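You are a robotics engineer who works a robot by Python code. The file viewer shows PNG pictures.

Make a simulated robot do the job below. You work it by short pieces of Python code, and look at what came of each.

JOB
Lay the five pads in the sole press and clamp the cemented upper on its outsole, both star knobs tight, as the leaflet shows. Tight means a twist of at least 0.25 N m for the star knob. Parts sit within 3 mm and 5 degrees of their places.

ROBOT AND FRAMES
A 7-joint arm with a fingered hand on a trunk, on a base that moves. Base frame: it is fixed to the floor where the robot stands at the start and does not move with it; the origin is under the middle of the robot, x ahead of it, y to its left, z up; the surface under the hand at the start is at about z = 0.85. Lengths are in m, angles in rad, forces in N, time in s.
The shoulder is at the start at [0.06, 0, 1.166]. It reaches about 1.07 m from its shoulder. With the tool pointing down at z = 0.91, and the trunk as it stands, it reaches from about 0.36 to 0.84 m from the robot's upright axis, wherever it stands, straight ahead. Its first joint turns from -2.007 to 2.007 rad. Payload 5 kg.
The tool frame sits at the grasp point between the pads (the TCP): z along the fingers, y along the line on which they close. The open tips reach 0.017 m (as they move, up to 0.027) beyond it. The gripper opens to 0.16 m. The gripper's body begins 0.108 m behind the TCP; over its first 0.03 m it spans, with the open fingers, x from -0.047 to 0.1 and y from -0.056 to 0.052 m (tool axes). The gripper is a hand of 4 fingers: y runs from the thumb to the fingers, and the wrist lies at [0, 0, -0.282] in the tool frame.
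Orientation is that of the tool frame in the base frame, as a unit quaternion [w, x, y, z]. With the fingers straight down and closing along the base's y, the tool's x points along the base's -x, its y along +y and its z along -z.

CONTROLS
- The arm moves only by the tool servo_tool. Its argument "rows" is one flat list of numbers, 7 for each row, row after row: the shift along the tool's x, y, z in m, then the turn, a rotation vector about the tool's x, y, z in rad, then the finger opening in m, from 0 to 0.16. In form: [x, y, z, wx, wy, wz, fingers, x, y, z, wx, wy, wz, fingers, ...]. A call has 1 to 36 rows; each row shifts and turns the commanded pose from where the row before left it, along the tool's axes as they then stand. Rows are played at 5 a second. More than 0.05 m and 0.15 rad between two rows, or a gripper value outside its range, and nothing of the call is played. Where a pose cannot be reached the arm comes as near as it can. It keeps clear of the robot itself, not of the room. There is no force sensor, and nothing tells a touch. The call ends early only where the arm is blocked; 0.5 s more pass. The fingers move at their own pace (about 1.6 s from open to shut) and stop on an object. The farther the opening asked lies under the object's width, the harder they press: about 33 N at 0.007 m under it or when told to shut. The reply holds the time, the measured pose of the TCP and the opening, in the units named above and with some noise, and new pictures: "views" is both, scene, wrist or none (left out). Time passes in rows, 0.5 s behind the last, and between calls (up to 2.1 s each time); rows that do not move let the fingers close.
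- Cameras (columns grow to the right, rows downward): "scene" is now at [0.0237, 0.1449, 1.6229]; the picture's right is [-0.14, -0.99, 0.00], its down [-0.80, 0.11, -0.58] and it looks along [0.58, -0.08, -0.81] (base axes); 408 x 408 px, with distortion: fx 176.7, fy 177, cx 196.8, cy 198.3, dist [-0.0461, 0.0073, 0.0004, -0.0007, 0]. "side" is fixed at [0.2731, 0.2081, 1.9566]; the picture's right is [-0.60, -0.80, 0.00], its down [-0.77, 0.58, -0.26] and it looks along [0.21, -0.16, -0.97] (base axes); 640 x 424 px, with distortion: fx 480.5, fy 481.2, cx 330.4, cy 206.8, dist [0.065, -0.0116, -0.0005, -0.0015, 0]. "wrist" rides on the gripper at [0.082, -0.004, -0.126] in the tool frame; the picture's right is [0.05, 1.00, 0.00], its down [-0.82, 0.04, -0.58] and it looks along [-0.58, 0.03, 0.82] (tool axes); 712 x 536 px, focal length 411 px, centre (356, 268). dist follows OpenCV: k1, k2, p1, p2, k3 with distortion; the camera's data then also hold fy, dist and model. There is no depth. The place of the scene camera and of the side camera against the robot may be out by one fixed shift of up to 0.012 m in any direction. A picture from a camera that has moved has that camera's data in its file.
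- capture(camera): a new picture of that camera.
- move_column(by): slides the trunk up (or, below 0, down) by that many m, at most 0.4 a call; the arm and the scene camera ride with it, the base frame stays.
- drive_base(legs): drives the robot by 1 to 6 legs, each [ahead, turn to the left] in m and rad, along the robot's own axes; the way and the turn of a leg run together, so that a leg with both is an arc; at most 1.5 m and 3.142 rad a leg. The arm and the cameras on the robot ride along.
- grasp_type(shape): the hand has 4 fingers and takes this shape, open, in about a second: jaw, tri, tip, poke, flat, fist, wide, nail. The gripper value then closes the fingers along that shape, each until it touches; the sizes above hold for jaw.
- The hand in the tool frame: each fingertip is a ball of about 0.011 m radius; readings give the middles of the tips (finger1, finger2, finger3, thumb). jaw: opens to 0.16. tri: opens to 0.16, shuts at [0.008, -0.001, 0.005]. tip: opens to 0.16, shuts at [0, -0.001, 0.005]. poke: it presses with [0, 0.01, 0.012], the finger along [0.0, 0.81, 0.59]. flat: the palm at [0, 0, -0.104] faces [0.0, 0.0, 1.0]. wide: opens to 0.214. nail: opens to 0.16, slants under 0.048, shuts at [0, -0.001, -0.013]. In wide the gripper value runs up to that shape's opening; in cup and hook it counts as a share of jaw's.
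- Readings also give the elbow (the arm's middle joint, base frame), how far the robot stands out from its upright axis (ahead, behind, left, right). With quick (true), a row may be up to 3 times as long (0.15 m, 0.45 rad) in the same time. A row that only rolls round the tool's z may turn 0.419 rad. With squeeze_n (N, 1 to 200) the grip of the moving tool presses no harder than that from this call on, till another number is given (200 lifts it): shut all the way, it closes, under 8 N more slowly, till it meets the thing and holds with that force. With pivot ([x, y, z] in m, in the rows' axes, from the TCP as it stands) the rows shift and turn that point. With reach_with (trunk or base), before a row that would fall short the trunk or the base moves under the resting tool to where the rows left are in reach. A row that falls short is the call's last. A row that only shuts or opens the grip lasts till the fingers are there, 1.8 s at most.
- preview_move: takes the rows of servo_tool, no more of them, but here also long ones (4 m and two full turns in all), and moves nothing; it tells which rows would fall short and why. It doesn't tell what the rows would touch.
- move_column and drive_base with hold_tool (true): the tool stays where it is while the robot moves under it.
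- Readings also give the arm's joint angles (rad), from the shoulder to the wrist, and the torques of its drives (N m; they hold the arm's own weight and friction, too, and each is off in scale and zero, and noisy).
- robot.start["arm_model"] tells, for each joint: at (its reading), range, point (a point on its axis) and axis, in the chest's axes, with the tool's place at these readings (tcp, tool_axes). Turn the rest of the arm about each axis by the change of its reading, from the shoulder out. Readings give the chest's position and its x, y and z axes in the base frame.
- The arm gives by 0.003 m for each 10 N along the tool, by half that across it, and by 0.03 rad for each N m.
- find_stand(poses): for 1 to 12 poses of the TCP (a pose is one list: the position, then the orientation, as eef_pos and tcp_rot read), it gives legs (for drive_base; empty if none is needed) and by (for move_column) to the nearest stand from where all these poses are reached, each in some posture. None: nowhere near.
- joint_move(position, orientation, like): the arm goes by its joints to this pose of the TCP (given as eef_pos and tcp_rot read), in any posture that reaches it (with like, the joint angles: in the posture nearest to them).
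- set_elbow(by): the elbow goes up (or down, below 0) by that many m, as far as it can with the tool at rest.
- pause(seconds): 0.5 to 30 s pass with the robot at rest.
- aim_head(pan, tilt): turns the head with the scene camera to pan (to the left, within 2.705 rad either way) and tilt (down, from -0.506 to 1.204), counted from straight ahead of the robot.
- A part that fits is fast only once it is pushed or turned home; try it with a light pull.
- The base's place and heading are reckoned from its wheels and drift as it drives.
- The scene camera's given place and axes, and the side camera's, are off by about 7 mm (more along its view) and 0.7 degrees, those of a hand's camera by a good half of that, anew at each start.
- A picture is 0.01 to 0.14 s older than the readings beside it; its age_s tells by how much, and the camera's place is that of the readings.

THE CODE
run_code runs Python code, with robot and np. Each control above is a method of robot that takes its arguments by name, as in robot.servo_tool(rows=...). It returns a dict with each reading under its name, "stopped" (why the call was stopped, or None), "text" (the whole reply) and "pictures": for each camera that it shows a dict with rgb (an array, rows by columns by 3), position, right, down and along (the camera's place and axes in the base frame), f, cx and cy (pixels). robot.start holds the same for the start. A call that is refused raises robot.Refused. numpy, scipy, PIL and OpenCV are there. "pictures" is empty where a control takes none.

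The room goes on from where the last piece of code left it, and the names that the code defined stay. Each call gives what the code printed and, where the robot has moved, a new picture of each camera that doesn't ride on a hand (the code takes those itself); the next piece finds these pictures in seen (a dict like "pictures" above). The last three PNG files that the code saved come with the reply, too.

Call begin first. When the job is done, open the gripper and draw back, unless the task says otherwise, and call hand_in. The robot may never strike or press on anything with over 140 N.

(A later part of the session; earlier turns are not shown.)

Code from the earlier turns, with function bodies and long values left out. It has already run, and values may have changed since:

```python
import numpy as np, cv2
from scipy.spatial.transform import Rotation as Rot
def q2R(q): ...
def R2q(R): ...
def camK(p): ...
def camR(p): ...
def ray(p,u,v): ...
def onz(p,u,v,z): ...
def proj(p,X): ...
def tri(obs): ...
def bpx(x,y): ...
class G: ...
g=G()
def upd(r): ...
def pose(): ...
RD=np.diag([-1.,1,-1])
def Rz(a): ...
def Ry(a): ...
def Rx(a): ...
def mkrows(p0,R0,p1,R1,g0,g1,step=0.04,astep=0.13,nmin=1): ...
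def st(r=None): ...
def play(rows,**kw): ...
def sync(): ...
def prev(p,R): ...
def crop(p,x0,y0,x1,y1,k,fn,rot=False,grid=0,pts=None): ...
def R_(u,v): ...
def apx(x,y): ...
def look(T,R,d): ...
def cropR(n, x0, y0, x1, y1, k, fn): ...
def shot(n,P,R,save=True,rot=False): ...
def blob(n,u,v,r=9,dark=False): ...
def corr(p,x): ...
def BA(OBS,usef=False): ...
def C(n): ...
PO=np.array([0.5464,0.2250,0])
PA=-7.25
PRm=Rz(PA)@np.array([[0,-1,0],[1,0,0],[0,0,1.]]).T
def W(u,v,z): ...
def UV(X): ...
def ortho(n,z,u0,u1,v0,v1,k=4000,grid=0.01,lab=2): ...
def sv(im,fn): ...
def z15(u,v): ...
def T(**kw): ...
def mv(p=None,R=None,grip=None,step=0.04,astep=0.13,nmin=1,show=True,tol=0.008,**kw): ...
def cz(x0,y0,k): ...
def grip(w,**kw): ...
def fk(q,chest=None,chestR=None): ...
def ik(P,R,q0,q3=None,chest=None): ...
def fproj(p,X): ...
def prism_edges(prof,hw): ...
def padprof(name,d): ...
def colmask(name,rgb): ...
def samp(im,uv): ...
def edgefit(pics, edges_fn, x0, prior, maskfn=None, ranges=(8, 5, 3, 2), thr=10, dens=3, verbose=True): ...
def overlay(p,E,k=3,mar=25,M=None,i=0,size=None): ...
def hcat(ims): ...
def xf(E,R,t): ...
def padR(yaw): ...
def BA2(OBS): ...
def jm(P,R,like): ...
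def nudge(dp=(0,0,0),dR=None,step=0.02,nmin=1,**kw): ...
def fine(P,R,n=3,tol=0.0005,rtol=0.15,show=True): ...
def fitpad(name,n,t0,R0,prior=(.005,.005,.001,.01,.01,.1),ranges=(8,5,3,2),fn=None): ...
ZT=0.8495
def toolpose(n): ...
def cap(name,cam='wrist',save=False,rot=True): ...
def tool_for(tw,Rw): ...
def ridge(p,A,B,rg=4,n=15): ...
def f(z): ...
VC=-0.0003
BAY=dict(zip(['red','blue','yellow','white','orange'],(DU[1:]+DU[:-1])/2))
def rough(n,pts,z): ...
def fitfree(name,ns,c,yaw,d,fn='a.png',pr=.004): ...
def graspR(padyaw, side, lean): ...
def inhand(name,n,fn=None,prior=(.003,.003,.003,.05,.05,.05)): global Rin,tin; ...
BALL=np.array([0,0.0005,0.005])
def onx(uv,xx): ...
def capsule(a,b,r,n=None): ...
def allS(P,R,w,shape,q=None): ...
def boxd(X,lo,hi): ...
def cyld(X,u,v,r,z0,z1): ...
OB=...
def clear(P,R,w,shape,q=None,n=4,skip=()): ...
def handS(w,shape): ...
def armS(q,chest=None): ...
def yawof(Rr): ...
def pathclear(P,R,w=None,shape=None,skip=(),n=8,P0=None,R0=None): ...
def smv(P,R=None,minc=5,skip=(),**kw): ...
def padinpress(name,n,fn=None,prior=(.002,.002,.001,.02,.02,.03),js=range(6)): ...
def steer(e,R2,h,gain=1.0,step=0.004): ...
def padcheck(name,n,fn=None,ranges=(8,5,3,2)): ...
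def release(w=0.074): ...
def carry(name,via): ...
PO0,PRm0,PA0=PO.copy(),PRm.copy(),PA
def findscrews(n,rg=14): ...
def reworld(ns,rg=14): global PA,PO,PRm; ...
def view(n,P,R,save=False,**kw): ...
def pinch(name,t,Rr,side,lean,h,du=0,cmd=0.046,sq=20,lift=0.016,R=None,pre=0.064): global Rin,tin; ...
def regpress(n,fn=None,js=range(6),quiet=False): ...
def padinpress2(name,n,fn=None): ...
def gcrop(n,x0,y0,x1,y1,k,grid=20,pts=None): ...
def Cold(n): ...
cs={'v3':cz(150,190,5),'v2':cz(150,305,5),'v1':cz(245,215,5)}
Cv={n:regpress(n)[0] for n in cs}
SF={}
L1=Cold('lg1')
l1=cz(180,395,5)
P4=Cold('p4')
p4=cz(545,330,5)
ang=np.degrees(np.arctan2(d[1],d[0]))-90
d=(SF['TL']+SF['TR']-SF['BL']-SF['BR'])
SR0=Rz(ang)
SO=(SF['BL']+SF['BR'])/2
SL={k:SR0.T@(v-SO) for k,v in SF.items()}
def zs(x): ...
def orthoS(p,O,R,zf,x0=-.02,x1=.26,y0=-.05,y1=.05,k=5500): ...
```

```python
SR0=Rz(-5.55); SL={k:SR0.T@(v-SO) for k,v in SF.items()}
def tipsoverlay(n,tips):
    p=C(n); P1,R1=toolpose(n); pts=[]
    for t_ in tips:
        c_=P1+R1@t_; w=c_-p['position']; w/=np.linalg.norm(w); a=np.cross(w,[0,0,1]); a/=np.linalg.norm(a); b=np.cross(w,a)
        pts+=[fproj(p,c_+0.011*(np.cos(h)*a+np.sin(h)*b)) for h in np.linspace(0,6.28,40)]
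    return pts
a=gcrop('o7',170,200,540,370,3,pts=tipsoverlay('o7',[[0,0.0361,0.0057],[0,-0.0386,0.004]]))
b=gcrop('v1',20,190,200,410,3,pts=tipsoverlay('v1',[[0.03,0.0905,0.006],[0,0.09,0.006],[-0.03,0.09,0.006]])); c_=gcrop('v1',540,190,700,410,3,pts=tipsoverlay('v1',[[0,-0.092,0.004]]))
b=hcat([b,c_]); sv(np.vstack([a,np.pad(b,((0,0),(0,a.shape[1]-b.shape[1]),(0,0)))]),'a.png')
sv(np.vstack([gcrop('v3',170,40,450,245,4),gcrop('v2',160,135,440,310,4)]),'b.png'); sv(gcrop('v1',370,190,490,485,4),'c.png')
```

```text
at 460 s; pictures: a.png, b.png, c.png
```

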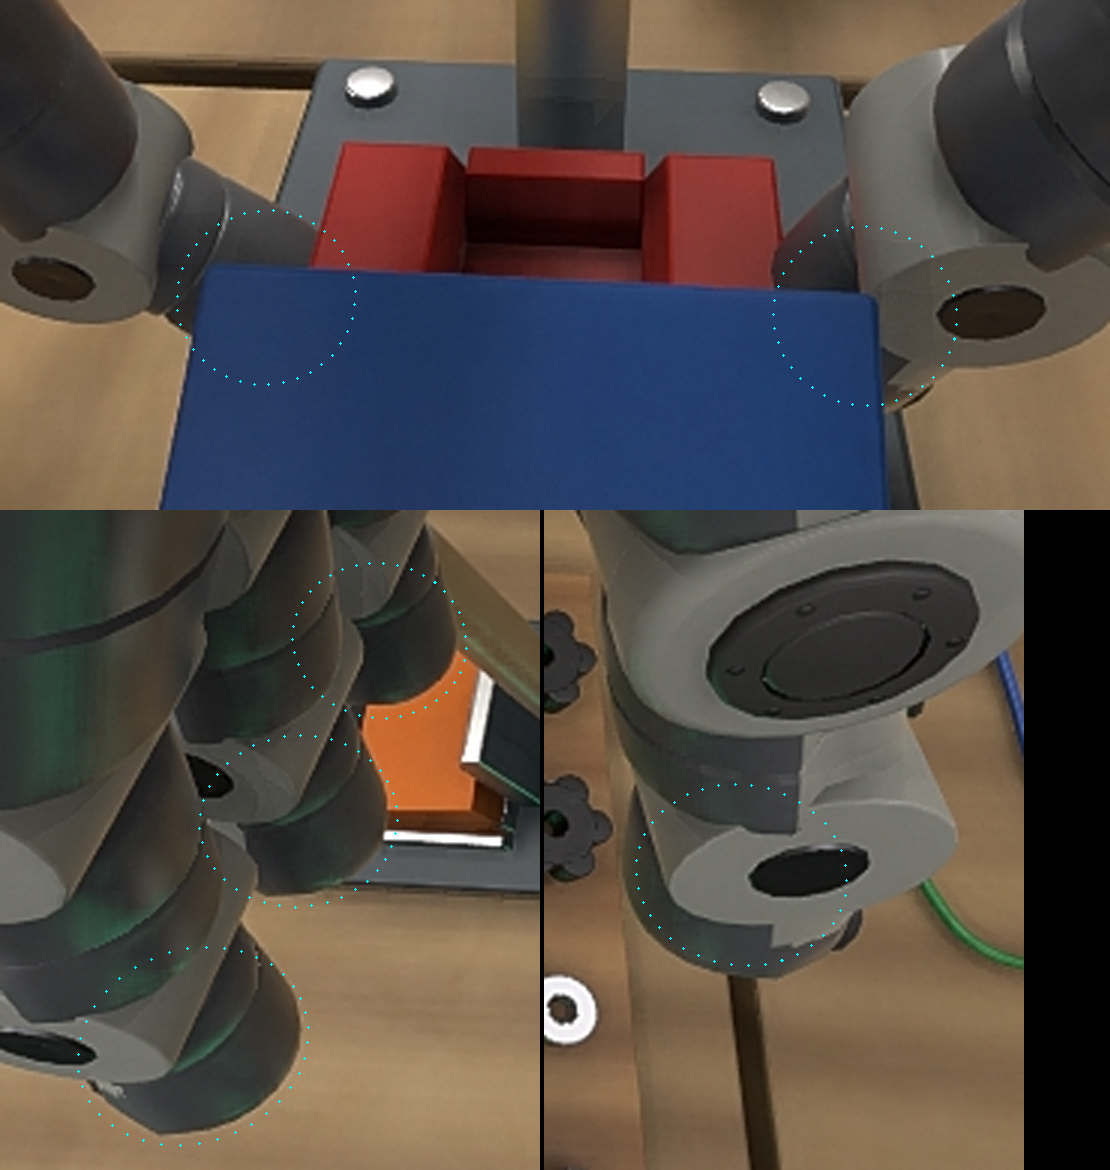

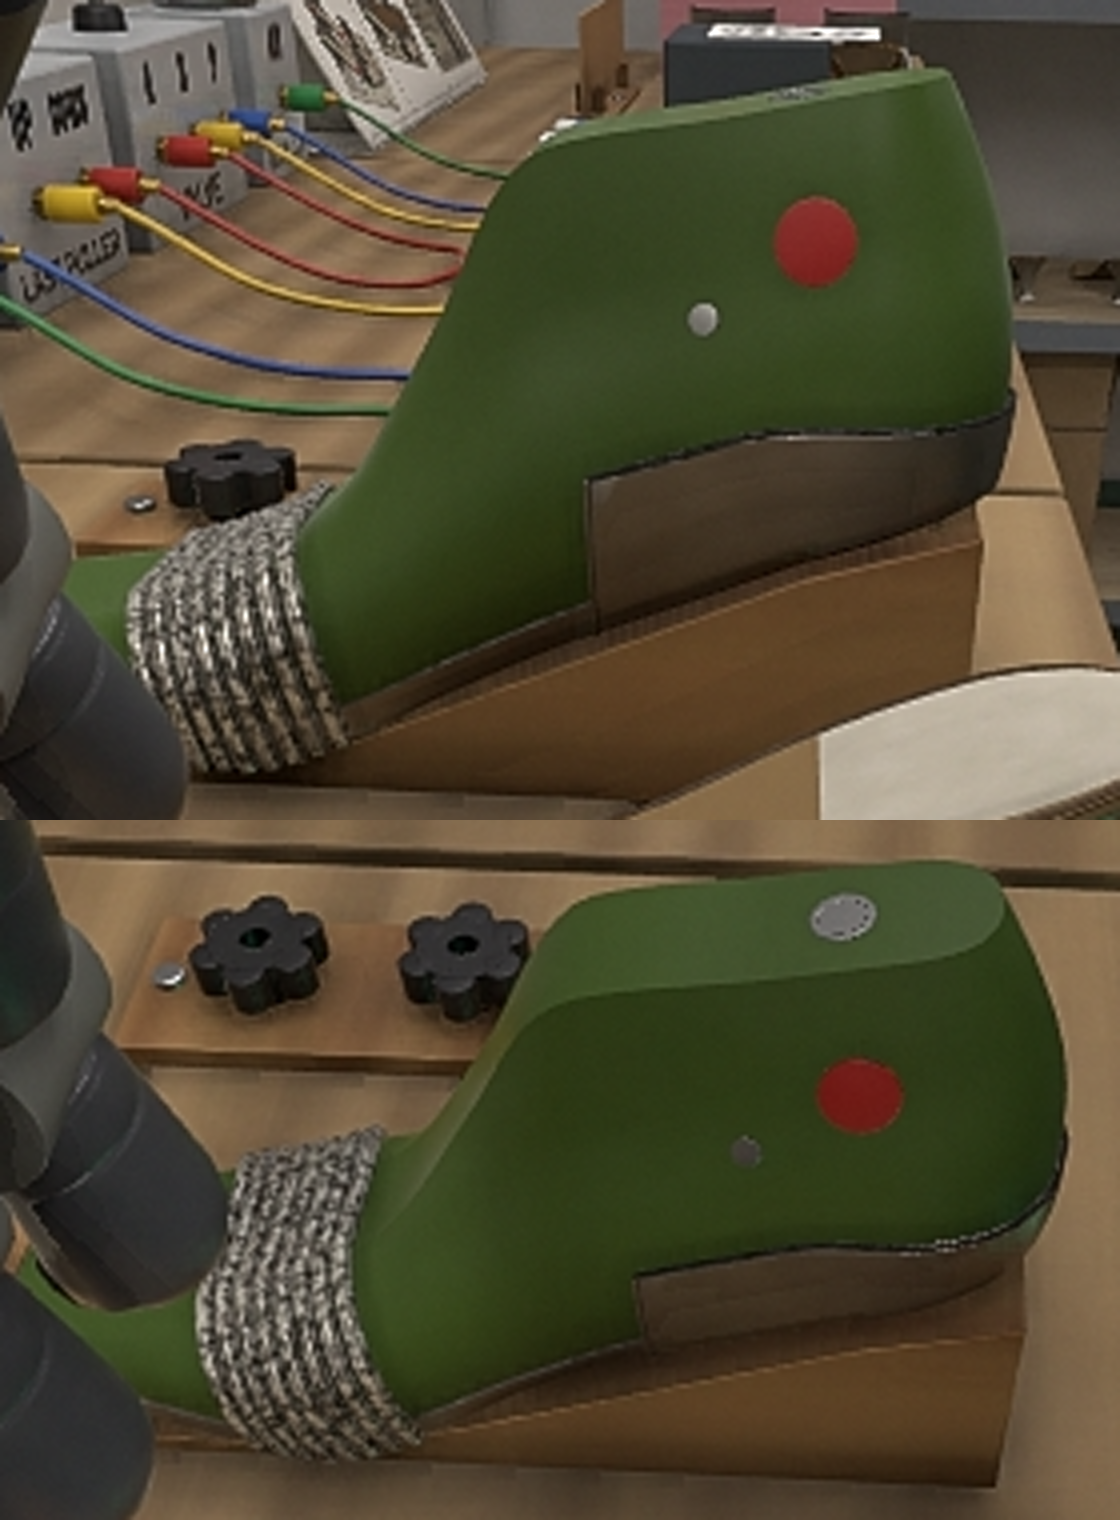

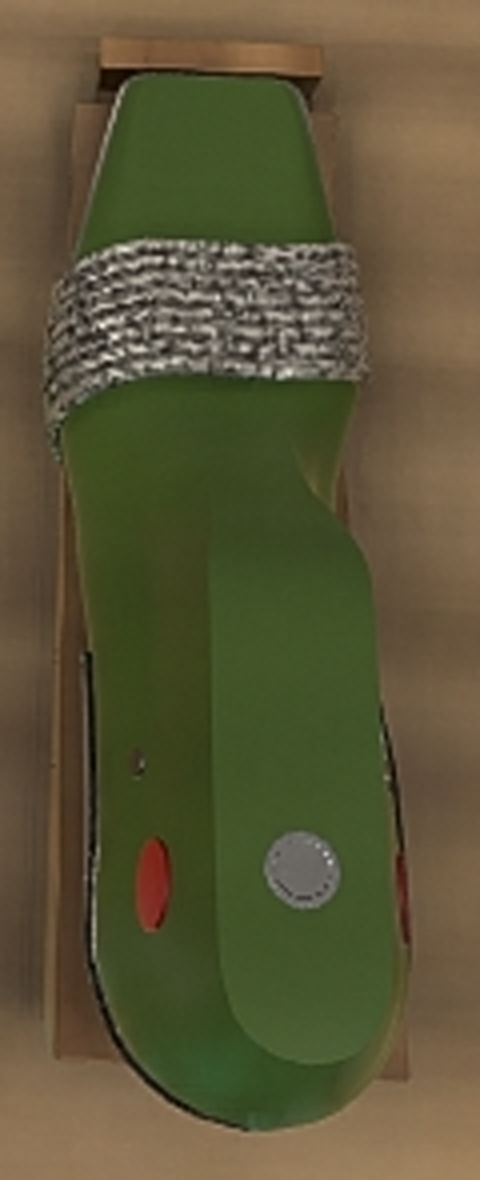

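```python
cu={'v3':cz(170,40,4),'v2':cz(160,135,4),'v1':cz(370,190,4)}
UF={}
for k,d in dict(TH=((795,93),(843,97),(302,868)),RD=((816,241),(860,276),(152,884)),RV=((703,319),(745,331),(138,762)),CT=((586,480),(636,455),(86,653)),CB=((597,633),(649,532),None),crb=((972,None),(996,665),None),crt=((982,542),(1025,512),(55,1058)),SB=((346,738),(420,618),(55,458))).items():
    o=[(Cv[n],*cu[n](*uv)) for n,uv in zip(cu,d) if uv and None not in uv]
    if len(o)<2: print(k,onz(*o[0],ZT)); continue
    X,e=tri(o); UF[k]=X; print(k,X,UV(X),e)
print('cradle corners',[onz(Cv['v1'],*cu['v1'](*uv),z) for uv,z in [((410,1080),UF['crt'][2]),((100,38),.875),((325,44),.875),((77,103),.858),((338,110),.858)]])
OB['upper']=lambda X:np.minimum(boxd(X,[.345,-.175,.8],[.42,-.03,1.0]),boxd(X,[.335,-.03,.8],[.42,.085,.92]))
def soleGrasp(O,Rs,x,tilt):
    R=Rs@Ry(tilt)@RD; return O+Rs@np.array([x,0.001,float(zs(x))-0.0015])-R@BALL,R
for q3 in (-0.3,0.1):
    P,R=soleGrasp(SO,SR0,0.088,21.5); q,e_=ik(P,R,[0,.5,q3,2,-.5,1,-2]); print('pick',P,q.round(2),clear(P,R,.066,'jaw',q,skip=('sole',),n=5))
    P,R=soleGrasp(W(-.1207,0,.887),PRm,0.088,21.5); q,e_=ik(P,R,[-.3,.5,q3,2,-.5,1,0]); print('place',P,q.round(2),clear(P,R,.066,'jaw',q,skip=('sole',),n=5))
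```

```text
TH [ 0.382  -0.1161  0.9899] [ 0.3587 -0.12    0.9899] [[-0.2, -0.2], [0.5, 0.3], [0.1, -0.3]]
RD [ 0.38   -0.0935  0.9668] [ 0.3366 -0.1249  0.9668] [[0.5, -0.2], [0.0, 0.3], [0.2, -0.6]]
RV [ 0.4016 -0.0948  0.9521] [ 0.3351 -0.1034  0.9521] [[0.3, -0.1], [-0.1, 0.2], [0.1, -0.2]]
CT [ 0.4253 -0.0894  0.922 ] [ 0.3266 -0.0805  0.922 ] [[-0.1, 0.1], [0.1, -0.1], [-0.1, -0.0]]
CB [ 0.4247 -0.0957  0.8859] [ 0.3329 -0.0803  0.8859] [[0.4, 0.0], [-0.4, 0.0]]
crb [ 0.3456 -0.0765  0.8495]
crt [ 0.3459 -0.0758  0.9128] [ 0.3234 -0.161   0.9128] [[0.3, -0.0], [0.0, 0.0], [0.0, -0.3]]
SB [ 0.4801 -0.0906  0.8641] [ 0.3208 -0.026   0.8641] [[-0.3, -0.0], [-0.3, 0.0], [0.1, 0.5]]
cradle corners [array([ 0.337 , -0.1468,  0.9128]), array([ 0.5909, -0.1126,  0.875 ]), array([ 0.5842, -0.1724,  0.875 ]), array([ 0.58  , -0.1064,  0.858 ]), array([ 0.5721, -0.1778,  0.858 ])]
pick [ 0.4203 -0.0057  0.8849] [-0.22  0.58 -0.3   2.08 -0.06  1.05 -1.99] [('table', 8), ('bed', 12), ('upper', 14), ('postR', 17), ('toestop', 40)]
place [0.5517 0.2547 0.9224] [-0.55  0.57 -0.3   1.95  0.67  0.78 -0.47] [('pads', 3), ('rails', 20), ('bed', 27), ('table', 45), ('bar', 46)]
pick [ 0.4203 -0.0057  0.8849] [ 0.13  0.56  0.1   2.08 -0.31  1.03 -1.75] [('table', 8), ('bed', 12), ('upper', 14), ('postR', 16), ('toestop', 40)]
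place [0.5517 0.2547 0.9224] [-0.22  0.55  0.1   1.95  0.4   0.64 -0.21] [('pads', 3), ('rails', 20), ('bed', 27), ('table', 45), ('bar', 46)]
at 460 s; pictures: none, as the robot has not moved
```

```python
def zs(x): return np.interp(x,[-.005,0,.0558,.1138,.148,.162,.19,.211,.24],[.0652,.0636,.0452,.0216,.0075,.0045,.0046,.006,.011])
def poly(pts,close=False):
    P=[np.array([x*1e-3,y*1e-3+0.0096*x*1e-3,float(zs(x*1e-3))]) for x,y in pts]; return [(P[i],P[(i+1)%len(P)],None,None) for i in range(len(P)-(0 if close else 1))]
SOLE=poly([(55.6,-24),(56,23.3),(28,24.6)])+poly([(55.6,-24),(28,-24.8)])+poly([(0,7.5),(0,-7.5)])+poly([(200,21.5),(175,26),(160,27.6),(148,27.2),(147.5,-27.3),(160,-29.7),(175,-30),(200,-26.5),(229,-21.7),(229,16),(200,21.5)])
SOLE_OUT=poly([(-2.5,0),(0,11),(10,21),(25,27),(35,27.8),(60,25.5),(90,23),(115,26.5),(140,33.5),(158,36),(180,33),(210,25),(240,17),(241.5,-3),(240,-24),(210,-31),(180,-37.5),(158,-38),(140,-31),(115,-21),(85,-21),(60,-26),(30,-27.5),(10,-21),(0,-11)],True)
def fitsole(p,O,Rs,prior=(.004,.004,.001,.005,.005,.05),ranges=(6,4,2,2),fn=None):
    ef=lambda x,i: xf(SOLE,Rot.from_rotvec(x[3:6]).as_matrix()@Rs,O+x[:3]+Rs@[.08,0,.03]-Rot.from_rotvec(x[3:6]).as_matrix()@Rs@[.08,0,.03])
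    x,sd,M=edgefit([p],ef,np.zeros(6),prior,None,ranges=ranges,thr=7,dens=4)
    dR=Rot.from_rotvec(x[3:6]).as_matrix(); O2=O+x[:3]+Rs@[.08,0,.03]-dR@Rs@[.08,0,.03]; R2=dR@Rs
    print('sole moved',(x[:3]*1e3).round(1),np.degrees(x[3:]).round(2),'sd',(sd[:3]*1e3).round(1),np.degrees(sd[3:]).round(2))
    if fn: sv(overlay(p,xf(SOLE+SOLE_OUT,R2,O2),k=2,mar=40),fn)
    return O2,R2
fitsole(Cv['v1'],SO,SR0); fitsole(Cv['v2'],SO,SR0)
def hw_upper(z): return np.interp(z,[.85,.922,.952,.967,.995],[.036,.032,.0235,.022,.014])
def ob_upper(X):
    top=np.interp(X[:,1],[-.165,-.07,-.02,.02,.085],[.998,.982,.91,.893,.878])
    return np.maximum(np.maximum((abs(X[:,0]-.3585)-hw_upper(X[:,2]))*.96,(X[:,2]-top)*.7),np.maximum(-.168-X[:,1],X[:,1]-.092))
OB['upper']=ob_upper; OB['sole']=lambda X:np.full(len(X),1.0)
P,R=soleGrasp(SO,SR0,0.078,21); P=P+SR0[:,1]*0.003
grip(0.058)
smv(P+[0,0.005,0.16],R); smv(P+[0,0.005,0.045],R,step=0.02); upd(robot.pause(seconds=0.5)); st(); cap('so1',save=True)
O2,R2=fitsole(C('so1'),SO,SR0,fn='a.png'); pathclear(P,R,w=0.058)
```

```text
n 70 med res 0.46 inl 0.73
sole moved [-0.1 -1.6  0.4] [-0.04 -0.   -1.71] sd [0.2 0.3 0.8] [0.28 0.24 0.24]
n 100 med res 0.18 inl 0.99
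sole moved [ 0.2 -0.1  0.6] [-0.07  0.05  0.41] sd [0.1 0.3 0.7] [0.26 0.23 0.16]
gap 0.0569 [[0.0303, 0.0393, 0.0071], [0.0002, 0.0391, 0.0064], [-0.0297, 0.0392, 0.0067], [-0.0004, -0.0423, 0.0035]]
clear [('postR', 34), ('upper', 40), ('toestop', 127), ('pads', 150)] q [-0.71  0.31 -0.83  2.04 -0.21  1.5  -2.16] lim 0.52 ikerr 0.0
clear [('upper', 17), ('postR', 27), ('bed', 50), ('toestop', 55)] q [-0.62  0.56 -0.74  2.11  0.09  1.21 -2.22] lim 0.45 ikerr 0.0
t 466.3 pos [0.4121 0.0027 0.9321] err(mm) [ 1.5 -0.5 -1.7] rot err(deg) [ 0.1  0.1 -0.1] gap 0.0576 stop None 
  q [-0.569, 0.536, -0.682, 2.112, 0.058, 1.197, -2.178] tau [0.01, -21.42, -3.19, -5.5, -0.15, 0.51, 0.01] elb [0.2627, 0.1006, 1.4844] chestz 1.1645
n 166 med res 0.25 inl 1.0
sole moved [1.7 0.2 1.5] [0.03 0.28 0.07] sd [0.1 0.1 0.3] [0.25 0.12 0.09]
clear [('upper', 4), ('table', 12), ('postR', 18), ('bed', 22)] q [-0.56  0.65 -0.68  2.11  0.19  1.12 -2.24] lim 0.45 ikerr 0.0
at 466 s; pictures: scene, side, so1.png, a.png
```

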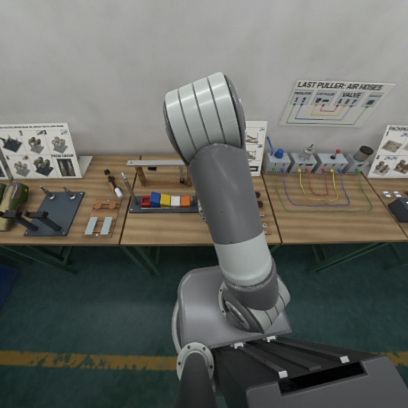

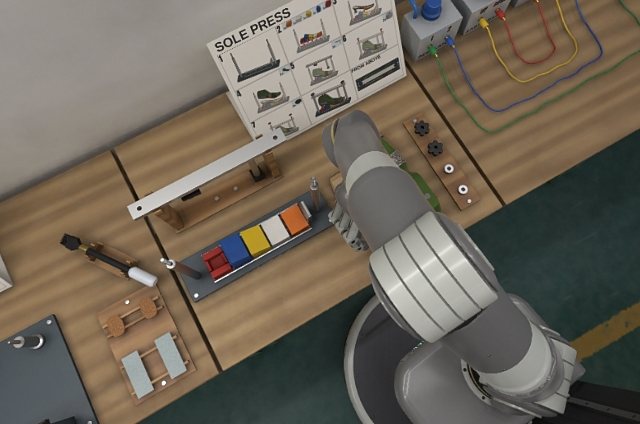

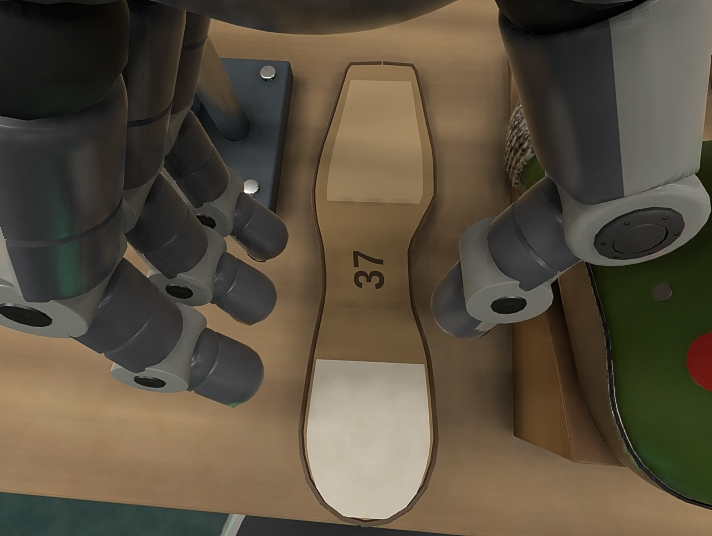

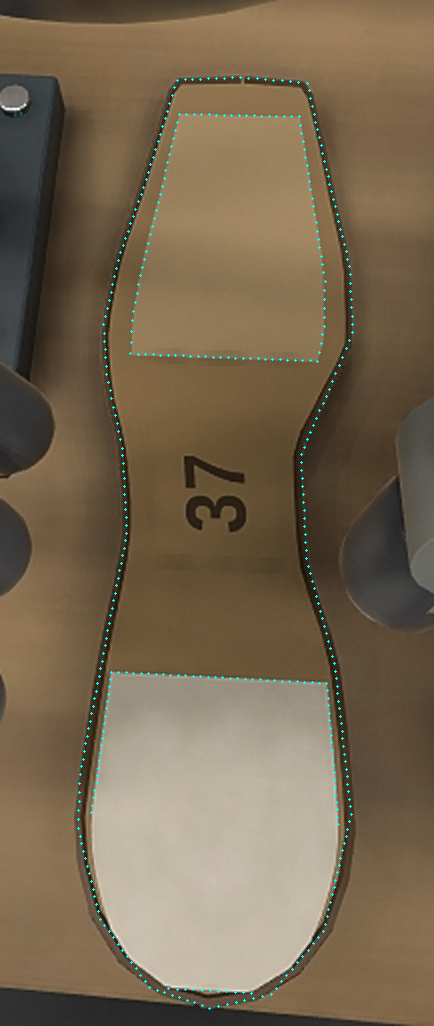

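```python
def toward(n,Pd,Rd=None,dz=0,step=0.01,maxd=0.06):
    P1,R1=toolpose(n); d=Pd+[0,0,dz]-P1; assert np.linalg.norm(d)<maxd; print('step',(d*1e3).round(1)); nudge(d,step=step); upd(robot.pause(seconds=0.5))
P,_=soleGrasp(O2,R2,0.078,21); toward('so1',P+R2[:,1]*0.002,dz=0.014)
cap('so2'); O2,R2=fitsole(C('so2'),O2,R2)
P,_=soleGrasp(O2,R2,0.078,21); toward('so2',P+R2[:,1]*0.002,step=0.004); st()
cap('so3',save=True); O2,R2=fitsole(C('so3'),O2,R2); P1,R1=toolpose('so3')
print('tips in sole frame',[(R2.T@(P1+R1@np.array(t_)-O2)*1e3).round(1) for t_ in g.r['fingertips']],'sole top',zs(np.array([.05,.078,.106])))
```

```text
step [  0.7  -5.1 -28.8]
n 179 med res 0.21 inl 1.0
sole moved [-0.5  1.8  0.3] [ 0.05  0.18 -0.04] sd [0.1 0.1 0.3] [0.24 0.1  0.08]
step [  0.3   1.4 -14.6]
t 470.3 pos [ 0.4117 -0.0016  0.8907] err(mm) [ 0.  -1.2  0.3] rot err(deg) [ 0.1  0.1 -0.1] gap 0.0582 stop None 
  q [-0.51, 0.625, -0.625, 2.115, 0.148, 1.1, -2.201] tau [-0.36, -23.0, -2.98, -4.6, -0.04, 0.62, 0.03] elb [0.2916, 0.1044, 1.4606] chestz 1.1645
n 191 med res 0.22 inl 0.95
sole moved [-0.4 -1.5  1. ] [-0.11  0.13 -0.28] sd [0.1 0.  0.2] [0.23 0.1  0.08]
tips in sole frame [array([48.2, 41.1, 43.3]), array([77. , 41.8, 33.3]), array([105.4,  41.8,  23.5]), array([ 77.4, -40. ,  35.3])] sole top [0.0471 0.0362 0.0248]
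at 470 s; pictures: scene, side, so3.png
```

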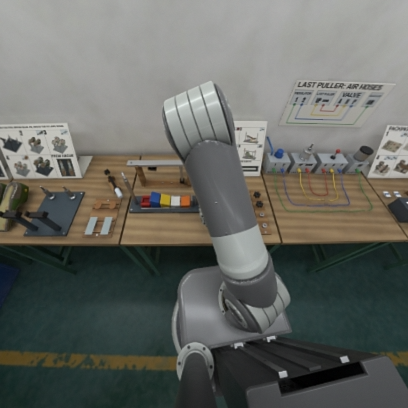

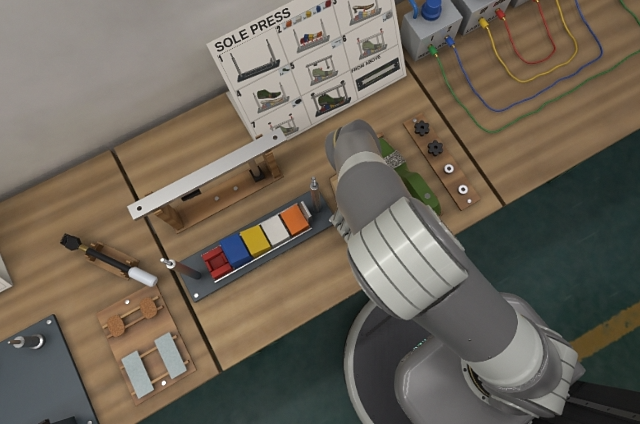

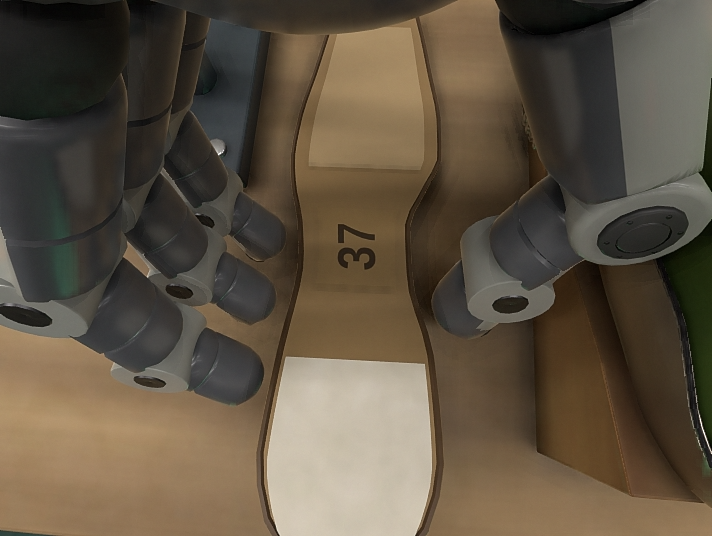

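```python
def soleinhand(n,fn=None,prior=(.003,.003,.002,.03,.03,.04),ranges=(8,5,3,2)):
    global sin_,sRin
    P1,R1=toolpose(n); O,Rs=fitsole(C(n),P1+R1@sin_,R1@sRin,prior=prior,fn=fn,ranges=ranges); sin_,sRin=R1.T@(O-P1),R1.T@Rs
    print('  origin',O,'ypr',Rot.from_matrix(Rs).as_euler('zyx',degrees=True).round(2),'tips',[(Rs.T@(P1+R1@np.array(t_)-O)*1e3).round(1).tolist() for t_ in g.r['fingertips']]); return O,Rs
sin_,sRin=R1.T@(O2-P1),R1.T@R2
grip(0.051); grip(0.034,squeeze_n=18); upd(robot.pause(seconds=0.7)); cap('so4'); soleinhand('so4')
nudge([0,0,0.010],step=0.004); upd(robot.pause(seconds=0.5)); cap('so5'); soleinhand('so5')
upd(robot.pause(seconds=3)); cap('so6',save=True); soleinhand('so6')
```

```text
gap 0.055 [[0.03, 0.0365, 0.0057], [0.0001, 0.0378, 0.006], [-0.0302, 0.0398, 0.0056], [0.0002, -0.0398, 0.0044]]
gap 0.055 [[0.03, 0.0365, 0.0057], [0.0001, 0.0378, 0.006], [-0.0309, 0.0386, 0.0058], [0.0002, -0.0398, 0.0044]]
n 190 med res 0.2 inl 0.95
sole moved [0.1 0.8 0.3] [-0.56  0.1  -0.33] sd [0.1 0.1 0.2] [0.37 0.11 0.12]
  origin [0.3317 0.0044 0.8533] ypr [-6.14  0.68 -0.56] tips [[48.7, 37.2, 44.5], [76.6, 38.8, 33.8], [105.7, 40.0, 23.2], [77.7, -38.8, 34.4]]
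n 191 med res 0.22 inl 0.94
sole moved [-0.  -0.  -0.1] [ 0.02  0.34 -0.07] sd [0.1 0.1 0.2] [0.38 0.11 0.12]
  origin [0.3341 0.0044 0.8629] ypr [-6.27  1.03 -0.61] tips [[48.5, 37.1, 44.4], [76.5, 38.8, 33.9], [105.7, 40.1, 23.5], [77.7, -38.8, 34.5]]
n 190 med res 0.19 inl 0.95
sole moved [-0.  0. -0.] [-0.17 -0.28 -0.03] sd [0.1 0.1 0.2] [0.37 0.11 0.12]
  origin [0.3341 0.0045 0.8624] ypr [-6.31  0.75 -0.77] tips [[48.6, 37.1, 44.7], [76.5, 38.8, 34.0], [105.6, 40.1, 23.5], [77.8, -38.8, 34.4]]
at 477 s; pictures: scene, side, so6.png
```

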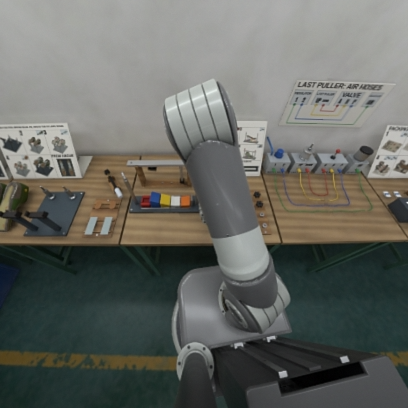

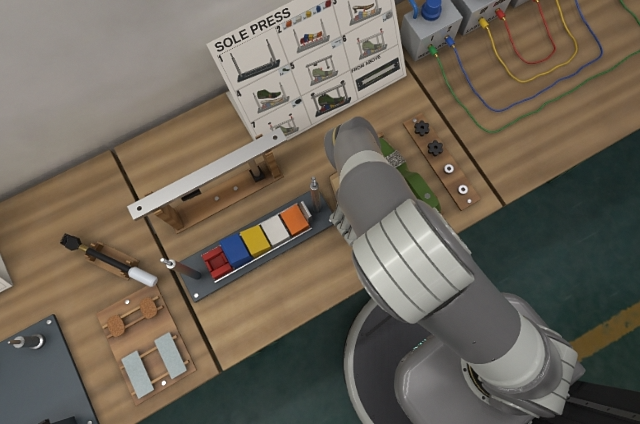

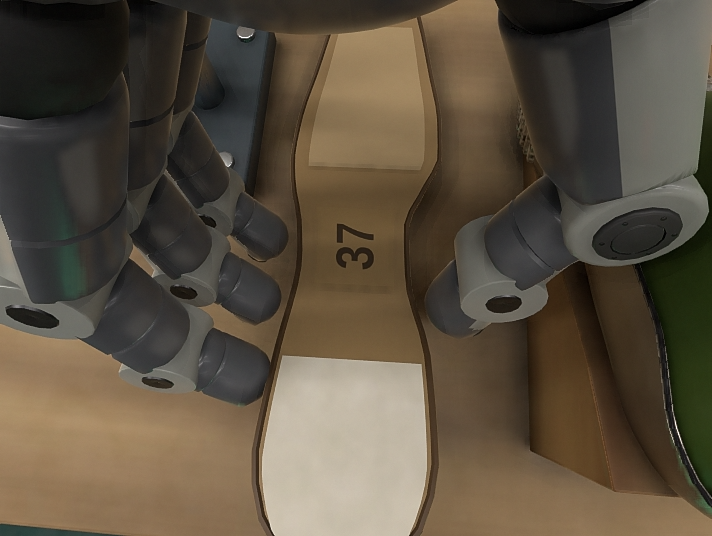

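```python
nudge([0,0.003,0.05],step=0.01); smv(g.cp+[0,0.003,0.22],step=0.025,minc=0)
cap('t'); soleinhand('t')
SU0=-0.1207; SZ0=0.887
def soletool(O,Rs):
    R=Rs@sRin.T; return O-R@sin_,R
Pt,Rt=soletool(W(SU0,VC,SZ0),PRm); print(Pt,UV(Pt))
mv([0.45,0.12,1.18],Rz(-45)@g.cR,step=0.025,astep=0.08,show=False)
mv([Pt[0],Pt[1],1.18],Rt,step=0.025,astep=0.08)
cap('t'); soleinhand('t')
smv(Pt+[0,0,0.075],Rt,step=0.02); upd(robot.pause(seconds=0.5)); st(); cap('so7',save=True)
def soleinpress(n,held=True,fn=None,O=None,Rs=None,prior=(.001,.001,.0005,.004,.004,.01),ranges=(5,3,2)):
    q,z=regpress(n); p=C(n); dR=Rot.from_rotvec(z[3:]).as_matrix()
    if held:
        O,Rs=soleinhand(n,prior=prior,ranges=ranges); O=q['position']+dR@(O-p['position']); Rs=dR@Rs
    else: O,Rs=fitsole(q,W(SU0,VC,SZ0) if O is None else O,PRm if Rs is None else Rs,prior=prior,ranges=ranges)
    heel=UV(O+Rs@[.0215,0,0])-[BAY['red'],VC,SZ0]; toe=UV(O+Rs@[.2415,0,0.0])-[0,VC,SZ0]
    print('SOLE heel vs pocket',(heel*1e3).round(1),'toe',(toe*1e3).round(1),'ypr',Rot.from_matrix(PRm.T@Rs).as_euler('zyx',degrees=True).round(2))
    if fn: sv(overlay(q,xf(SOLE+SOLE_OUT,Rs,O),k=2,mar=60),fn)
    return heel,toe,O,Rs
heel,toe,O,Rs=soleinpress('so7')
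```

```text
clear [('upper', 22), ('postR', 26), ('bed', 66), ('toestop', 67)] q [-0.64  0.11 -0.7   1.88 -0.51  1.87 -2.15] lim 0.43 ikerr 0.0
n 190 med res 0.2 inl 0.94
sole moved [ 0.1  0.  -0. ] [-0.04  0.02 -0.03] sd [0.1 0.1 0.2] [0.37 0.11 0.12]
  origin [0.3315 0.0109 1.131 ] ypr [-6.24  0.73 -0.69] tips [[48.5, 37.0, 44.8], [76.4, 38.8, 34.1], [105.6, 40.1, 23.5], [77.7, -38.8, 34.4]]
[0.5532 0.2654 0.9261] [-0.0417  0.0006  0.9261]
t 485.7 pos [0.5527 0.2639 1.1793] err(mm) [-0.5 -1.5 -0.7] rot err(deg) [-0.1 -0.1  0. ] gap 0.0544 stop None 
  q [-1.051, 0.304, -0.869, 1.688, 0.215, 1.393, -0.278] tau [-0.17, -20.35, -2.13, -10.3, 0.8, -0.02, -0.04] elb [0.1542, 0.108, 1.5283] chestz 1.1651
n 189 med res 0.21 inl 0.94
sole moved [-0.   0.  -0.3] [ 0.05 -0.27 -0.33] sd [0.1 0.1 0.2] [0.12 0.38 0.12]
  origin [0.5628 0.3432 1.1402] ypr [-97.78  -0.43   0.11] tips [[48.3, 36.9, 44.8], [76.2, 38.8, 34.2], [105.4, 40.2, 23.7], [78.0, -38.8, 34.9]]
clear [('pads', 45), ('bar', 54), ('postL', 67), ('rod', 81)] q [-1.03  0.57 -0.87  1.91  0.69  1.11 -0.55] lim 0.66 ikerr 0.0
t 488.5 pos [0.5537 0.2638 1.0024] err(mm) [ 0.5 -1.6  1.3] rot err(deg) [-0.1 -0.2 -0. ] gap 0.0545 stop None 
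  q [-0.944, 0.522, -0.752, 1.908, 0.632, 1.045, -0.492] tau [-0.28, -24.52, -3.89, -8.51, 0.62, 0.15, 0.02] elb [0.2124, 0.1616, 1.4874] chestz 1.1663
reg: shift [-0.   0.2 -0. ] rot [ 0.  -0.1  0.2] n [18] [] res [0.2]
n 189 med res 0.2 inl 0.93
sole moved [-0.1  0.1 -0.1] [ 0.15 -0.07 -0.02] sd [0.  0.1 0.2] [0.09 0.2  0.07]
  origin [0.5643 0.3438 0.964 ] ypr [-97.71  -0.55   0.23] tips [[48.3, 37.0, 44.8], [76.3, 38.9, 34.3], [105.4, 40.3, 23.8], [78.1, -38.7, 35.0]]
SOLE heel vs pocket [-0.3  1.9 76.9] toe [120.6   0.8  75.7] ypr [-0.3   0.3   0.52]
at 488 s; pictures: scene, side, so7.png
```

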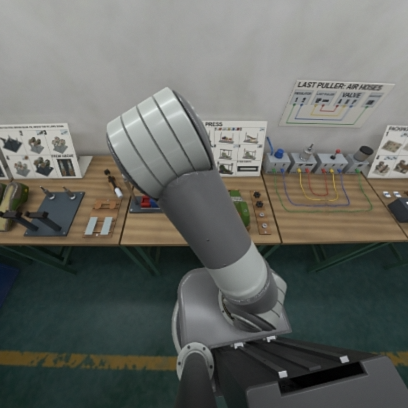

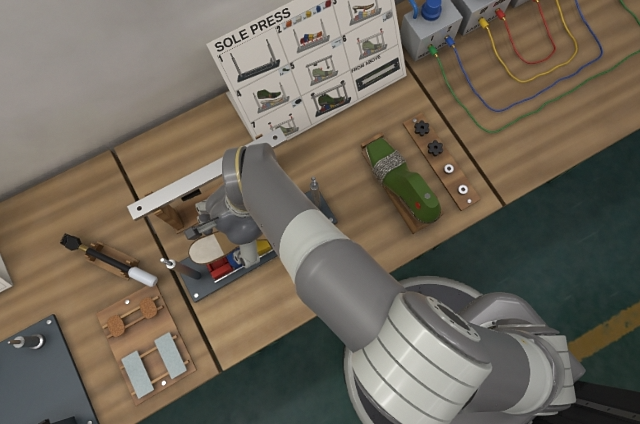

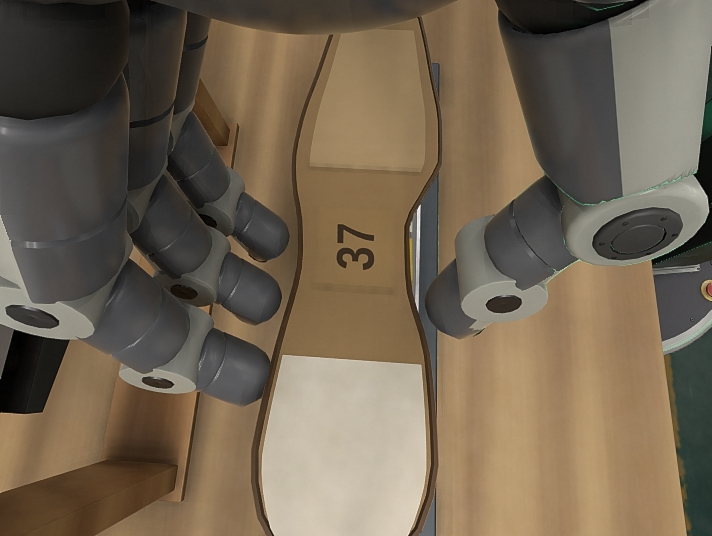

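```python
def ssteer(heel,toe,O,Rs,h,step=0.004,gain=1.0,du=0):
    yw=Rot.from_matrix(PRm.T@Rs).as_euler('zyx',degrees=True)[0]; dR=Rz(-yw) if abs(yw)>0.25 else np.eye(3)
    piv=O+Rs@[.0215,0,0]; P1=pose()[0]
    nudge(PRm@[(du-heel[0])*gain,-heel[1]*gain,h-heel[2]]+(dR-np.eye(3))@(P1-piv),dR,step=step); upd(robot.pause(seconds=0.5)); st()
ssteer(heel,toe,O,Rs,0.045,step=0.01,du=-0.001); cap('so7'); heel,toe,O,Rs=soleinpress('so7')
ssteer(heel,toe,O,Rs,0.022,step=0.005,du=-0.001,gain=0.7); cap('so8',save=True); heel,toe,O,Rs=soleinpress('so8')
print(UV(g.pics['so8']['fk'][0]),UV(toolpose('so8')[0]),UV(g.cp),UV(pose()[0]))
```

```text
t 490.2 pos [0.5532 0.2645 0.9699] err(mm) [ 1.4 -1.8  0.7] rot err(deg) [-0.1 -0.1  0.3] gap 0.0545 stop None 
  q [-0.908, 0.569, -0.705, 1.927, 0.71, 0.991, -0.546] tau [-0.04, -25.38, -4.06, -8.01, 0.6, 0.22, 0.03] elb [0.2221, 0.1693, 1.4767] chestz 1.1663
reg: shift [ 1.1 -0.6 -0.5] rot [-0.1 -0.1 -1.7] n [38] ['C', 'D'] res [0.5, 2.2, 0.3]
n 189 med res 0.21 inl 0.94
sole moved [ 0.  0. -0.] [ 0.02 -0.05 -0.02] sd [0.  0.1 0.2] [0.09 0.2  0.07]
  origin [0.5628 0.3439 0.9308] ypr [-97.21  -0.45   0.17] tips [[48.3, 37.0, 44.8], [76.3, 38.9, 34.2], [105.4, 40.3, 23.8], [78.1, -38.7, 35.1]]
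SOLE heel vs pocket [ 1.  -0.2 43.3] toe [121.8   0.2  42.4] ypr [0.1  0.22 0.43]
t 492.0 pos [0.5527 0.2662 0.9487] err(mm) [ 0.6 -1.5  0.7] rot err(deg) [-0.1 -0.1  0.3] gap 0.0545 stop None 
  q [-0.881, 0.606, -0.672, 1.932, 0.764, 0.958, -0.579] tau [-0.3, -25.96, -4.17, -7.61, 0.55, 0.23, 0.03] elb [0.2339, 0.1753, 1.467] chestz 1.1663
reg: shift [ 0.  -0.2 -2.3] rot [ 0.7  0.  -0.7] n [55, 9] [] res [0.4, 0.4]
n 190 med res 0.22 inl 0.94
sole moved [ 0.  0. -0.] [ 0.01 -0.04 -0.02] sd [0.  0.1 0.2] [0.09 0.2  0.07]
  origin [0.5625 0.3454 0.909 ] ypr [-97.25  -0.5    0.19] tips [[48.3, 37.0, 44.8], [76.3, 38.9, 34.2], [105.4, 40.3, 23.8], [78.1, -38.7, 35.1]]
SOLE heel vs pocket [-1.7 -0.4 19.6] toe [119.1   0.1  18.5] ypr [0.11 0.29 0.47]
[-0.0417  0.0001  0.9486] [-0.043   0.0005  0.9481] [-0.0438 -0.0008  0.948 ] [-0.0424 -0.      0.9487]
at 492 s; pictures: scene, side, so8.png
```

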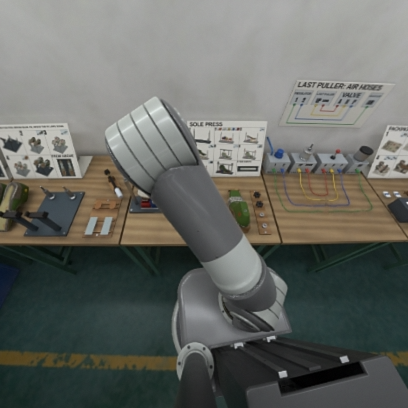

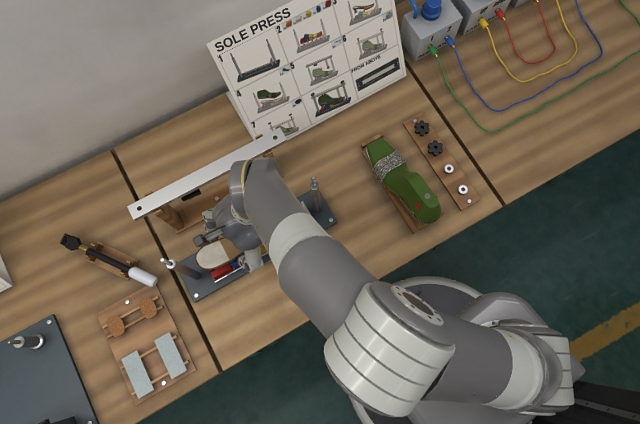

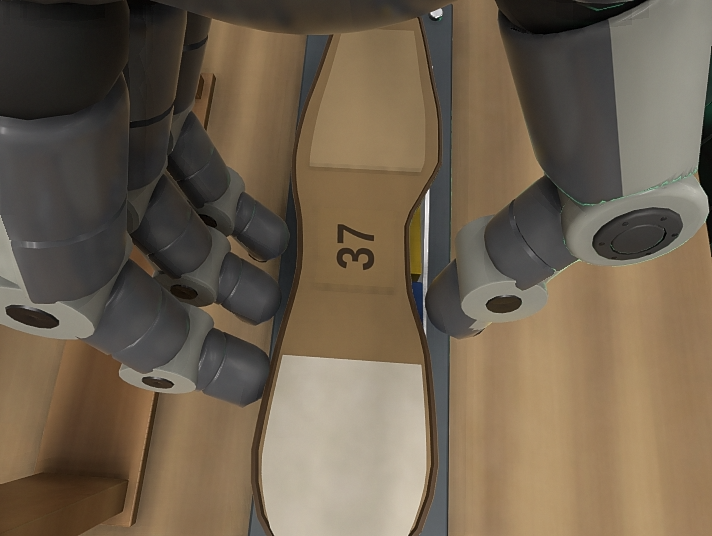

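```python
def wrench(dtau):
    P,R,pts,ax=fk(g.r['joint angles']); J=np.array([np.r_[np.cross(ax[i],P-pts[i]),ax[i]] for i in range(7)])
    w=1/np.array([.5,.6,.4,.3,.08,.08,.05]); A=np.vstack([J*w[:,None],np.diag([.03,.03,.01,1.5,1.5,2])])
    return np.linalg.lstsq(A,np.r_[-np.array(dtau)*w,np.zeros(6)],rcond=None)[0]
def tau(n=3):
    L=[g.r['joint torques']]
    for i in range(n-1): L.append(play([[0,0,0,0,0,0,g.grip]])['joint torques'])
    return np.mean(L,0)
def descend(total,step=0.002,thr=3.5,d=(0,0,-1),base=None,tol=0.012):
    t0=tau() if base is None else base; z0=g.cp.copy(); d=np.array(d,float)
    for i in range(int(round(total/step))):
        nudge(d*step,step=step,tol=tol); t1=tau(); F=wrench(t1-t0)
        print(round((i+1)*step*1e3,1),'fk-cmd',((fk(g.r['joint angles'])[0]-g.cp)*1e3).round(1),'F',F[:3].round(1),'M',F[3:].round(2))
        if -F[:3]@d>thr: return True
    return False
nudge(PRm@[0.0005,0.0003,-0.005],step=0.003)
descend(0.016)
cap('so9',save=True); heel,toe,O,Rs=soleinpress('so9',prior=(.002,.002,.001,.02,.02,.02))
```

```text
2.0 fk-cmd [ 0.3 -0.9  1.3] F [ 0.4  0.2 -0.2] M [-0.1   0.13  0.  ]
4.0 fk-cmd [ 0.3 -1.   0.5] F [ 1.1  0.5 -0.6] M [-0.13  0.32  0.1 ]
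6.0 fk-cmd [-0.4 -0.8  0.3] F [ 0.9  0.5 -0.2] M [-0.13  0.22  0.06]
8.0 fk-cmd [ 0.1 -1.2  1.4] F [ 1.3  0.8 -0.4] M [-0.17  0.35  0.09]
10.0 fk-cmd [-0.1 -1.2  0.5] F [ 1.3  0.7 -0.4] M [-0.17  0.35  0.1 ]
12.0 fk-cmd [-0.2 -0.9  0.3] F [ 1.2  0.8 -0.6] M [-0.18  0.3   0.09]
14.0 fk-cmd [-0.  -1.1  1. ] F [-0.1  0.4  2.3] M [-0.12 -0.08 -0.07]
16.0 fk-cmd [-0.8 -0.9  1.8] F [0.3 0.4 4.9] M [-0.03  0.17 -0.01]
reg: shift [ 0.  -1.  -2.2] rot [ 0.3  0.3 -0.2] n [57, 19] [] res [0.3, 0.3]
n 193 med res 0.23 inl 0.94
sole moved [-0.4 -0.1  0.7] [ 0.15  0.45 -0.16] sd [0.1 0.1 0.2] [0.11 0.37 0.12]
  origin [0.5626 0.3462 0.8904] ypr [-97.4    0.02   0.56] tips [[48.1, 37.2, 44.3], [76.1, 38.5, 34.0], [104.2, 40.7, 23.2], [78.3, -37.9, 34.7]]
SOLE heel vs pocket [-2.4 -1.3  0.9] toe [118.5  -1.3  -1.3] ypr [-0.    0.57 -0.11]
at 503 s; pictures: scene, side, so9.png
```

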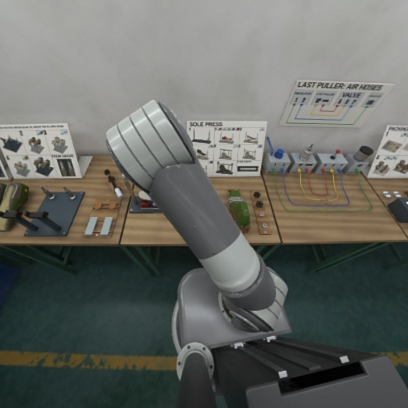

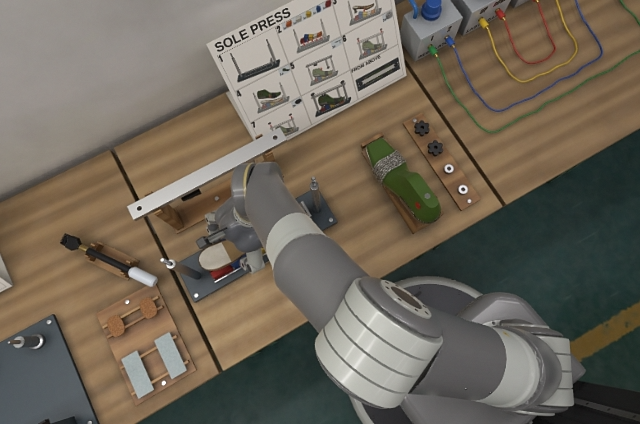

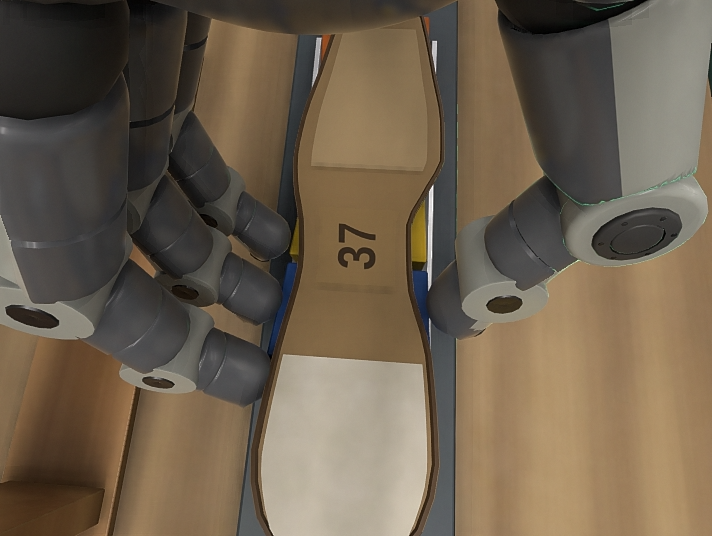

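```python
play([[0,0,0,0,0,0,a] for a in np.linspace(0.046,0.066,10)]); grip(0.072)
nudge([0,0,0.09],step=0.015); nudge(PRm@[0.03,0,0.03]); upd(robot.pause(seconds=0.5)); cap('sa')
heel,toe,O,Rs=soleinpress('sa',held=False,fn='a.png',prior=(.003,.003,.002,.02,.02,.03),ranges=(6,4,2,2))
smv(W(0.0,-0.09,1.06),Rz(-60)@RD); Rf=Rz(PA)@Ry(-22)@RD
smv(W(0.0,-0.11,1.0),Rz(PA)@Ry(-10)@RD,grip=0.16); smv(W(-0.01,-0.10,0.96),Rf); upd(robot.pause(seconds=0.5)); st(); cap('sb')
sv(gcrop('sb',150,170,600,380,3),'b.png')
```

```text
gap 0.0708 [[0.0296, 0.0459, 0.0058], [0.0003, 0.046, 0.0055], [-0.0301, 0.0463, 0.0062], [0.0008, -0.0476, 0.0033]]
reg: shift [ 1.4  0.5 -1.9] rot [-0.8 -0.1  0.1] n [73, 80] ['C', 'D'] res [0.8, 0.8, 0.3, 0.3]
n 120 med res 0.21 inl 1.0
sole moved [-1.3 -0.8  1.6] [ 0.6  -0.33 -0.16] sd [0.1 0.1 1. ] [0.34 0.66 0.21]
SOLE heel vs pocket [ 0.5 -0.9  2.2] toe [121.4  -1.5  -0.2] ypr [-0.16  0.64  0.25]
clear [('bar', 51), ('postL', 71), ('rod', 74), ('postR', 86)] q [-1.24  0.28 -0.81  1.98 -0.07  1.15 -0.52] lim 0.58 ikerr 0.0
clear [('pads', 74), ('postL', 79), ('postR', 119), ('rails', 120)] q [-1.36  0.27 -0.8   2.2  -0.06  0.73 -1.13] lim 0.37 ikerr 0.0
clear [('pads', 51), ('postL', 65), ('toestop', 80), ('table', 83)] q [-1.32  0.32 -0.64  2.3  -0.41  0.39 -0.52] lim 0.26 ikerr 0.0
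t 514.4 pos [0.4511 0.245  0.96  ] err(mm) [ 1.7 -1.9  0. ] rot err(deg) [-0.1  0.1 -0.1] gap 0.1598 stop None 
  q [-1.449, 0.351, -0.785, 2.306, -0.229, 0.382, -0.688] tau [0.06, -17.01, -2.09, -6.74, -0.16, -0.62, 0.02] elb [0.1058, 0.1573, 1.5189] chestz 1.1656
at 514 s; pictures: scene, side, a.png, b.png
```

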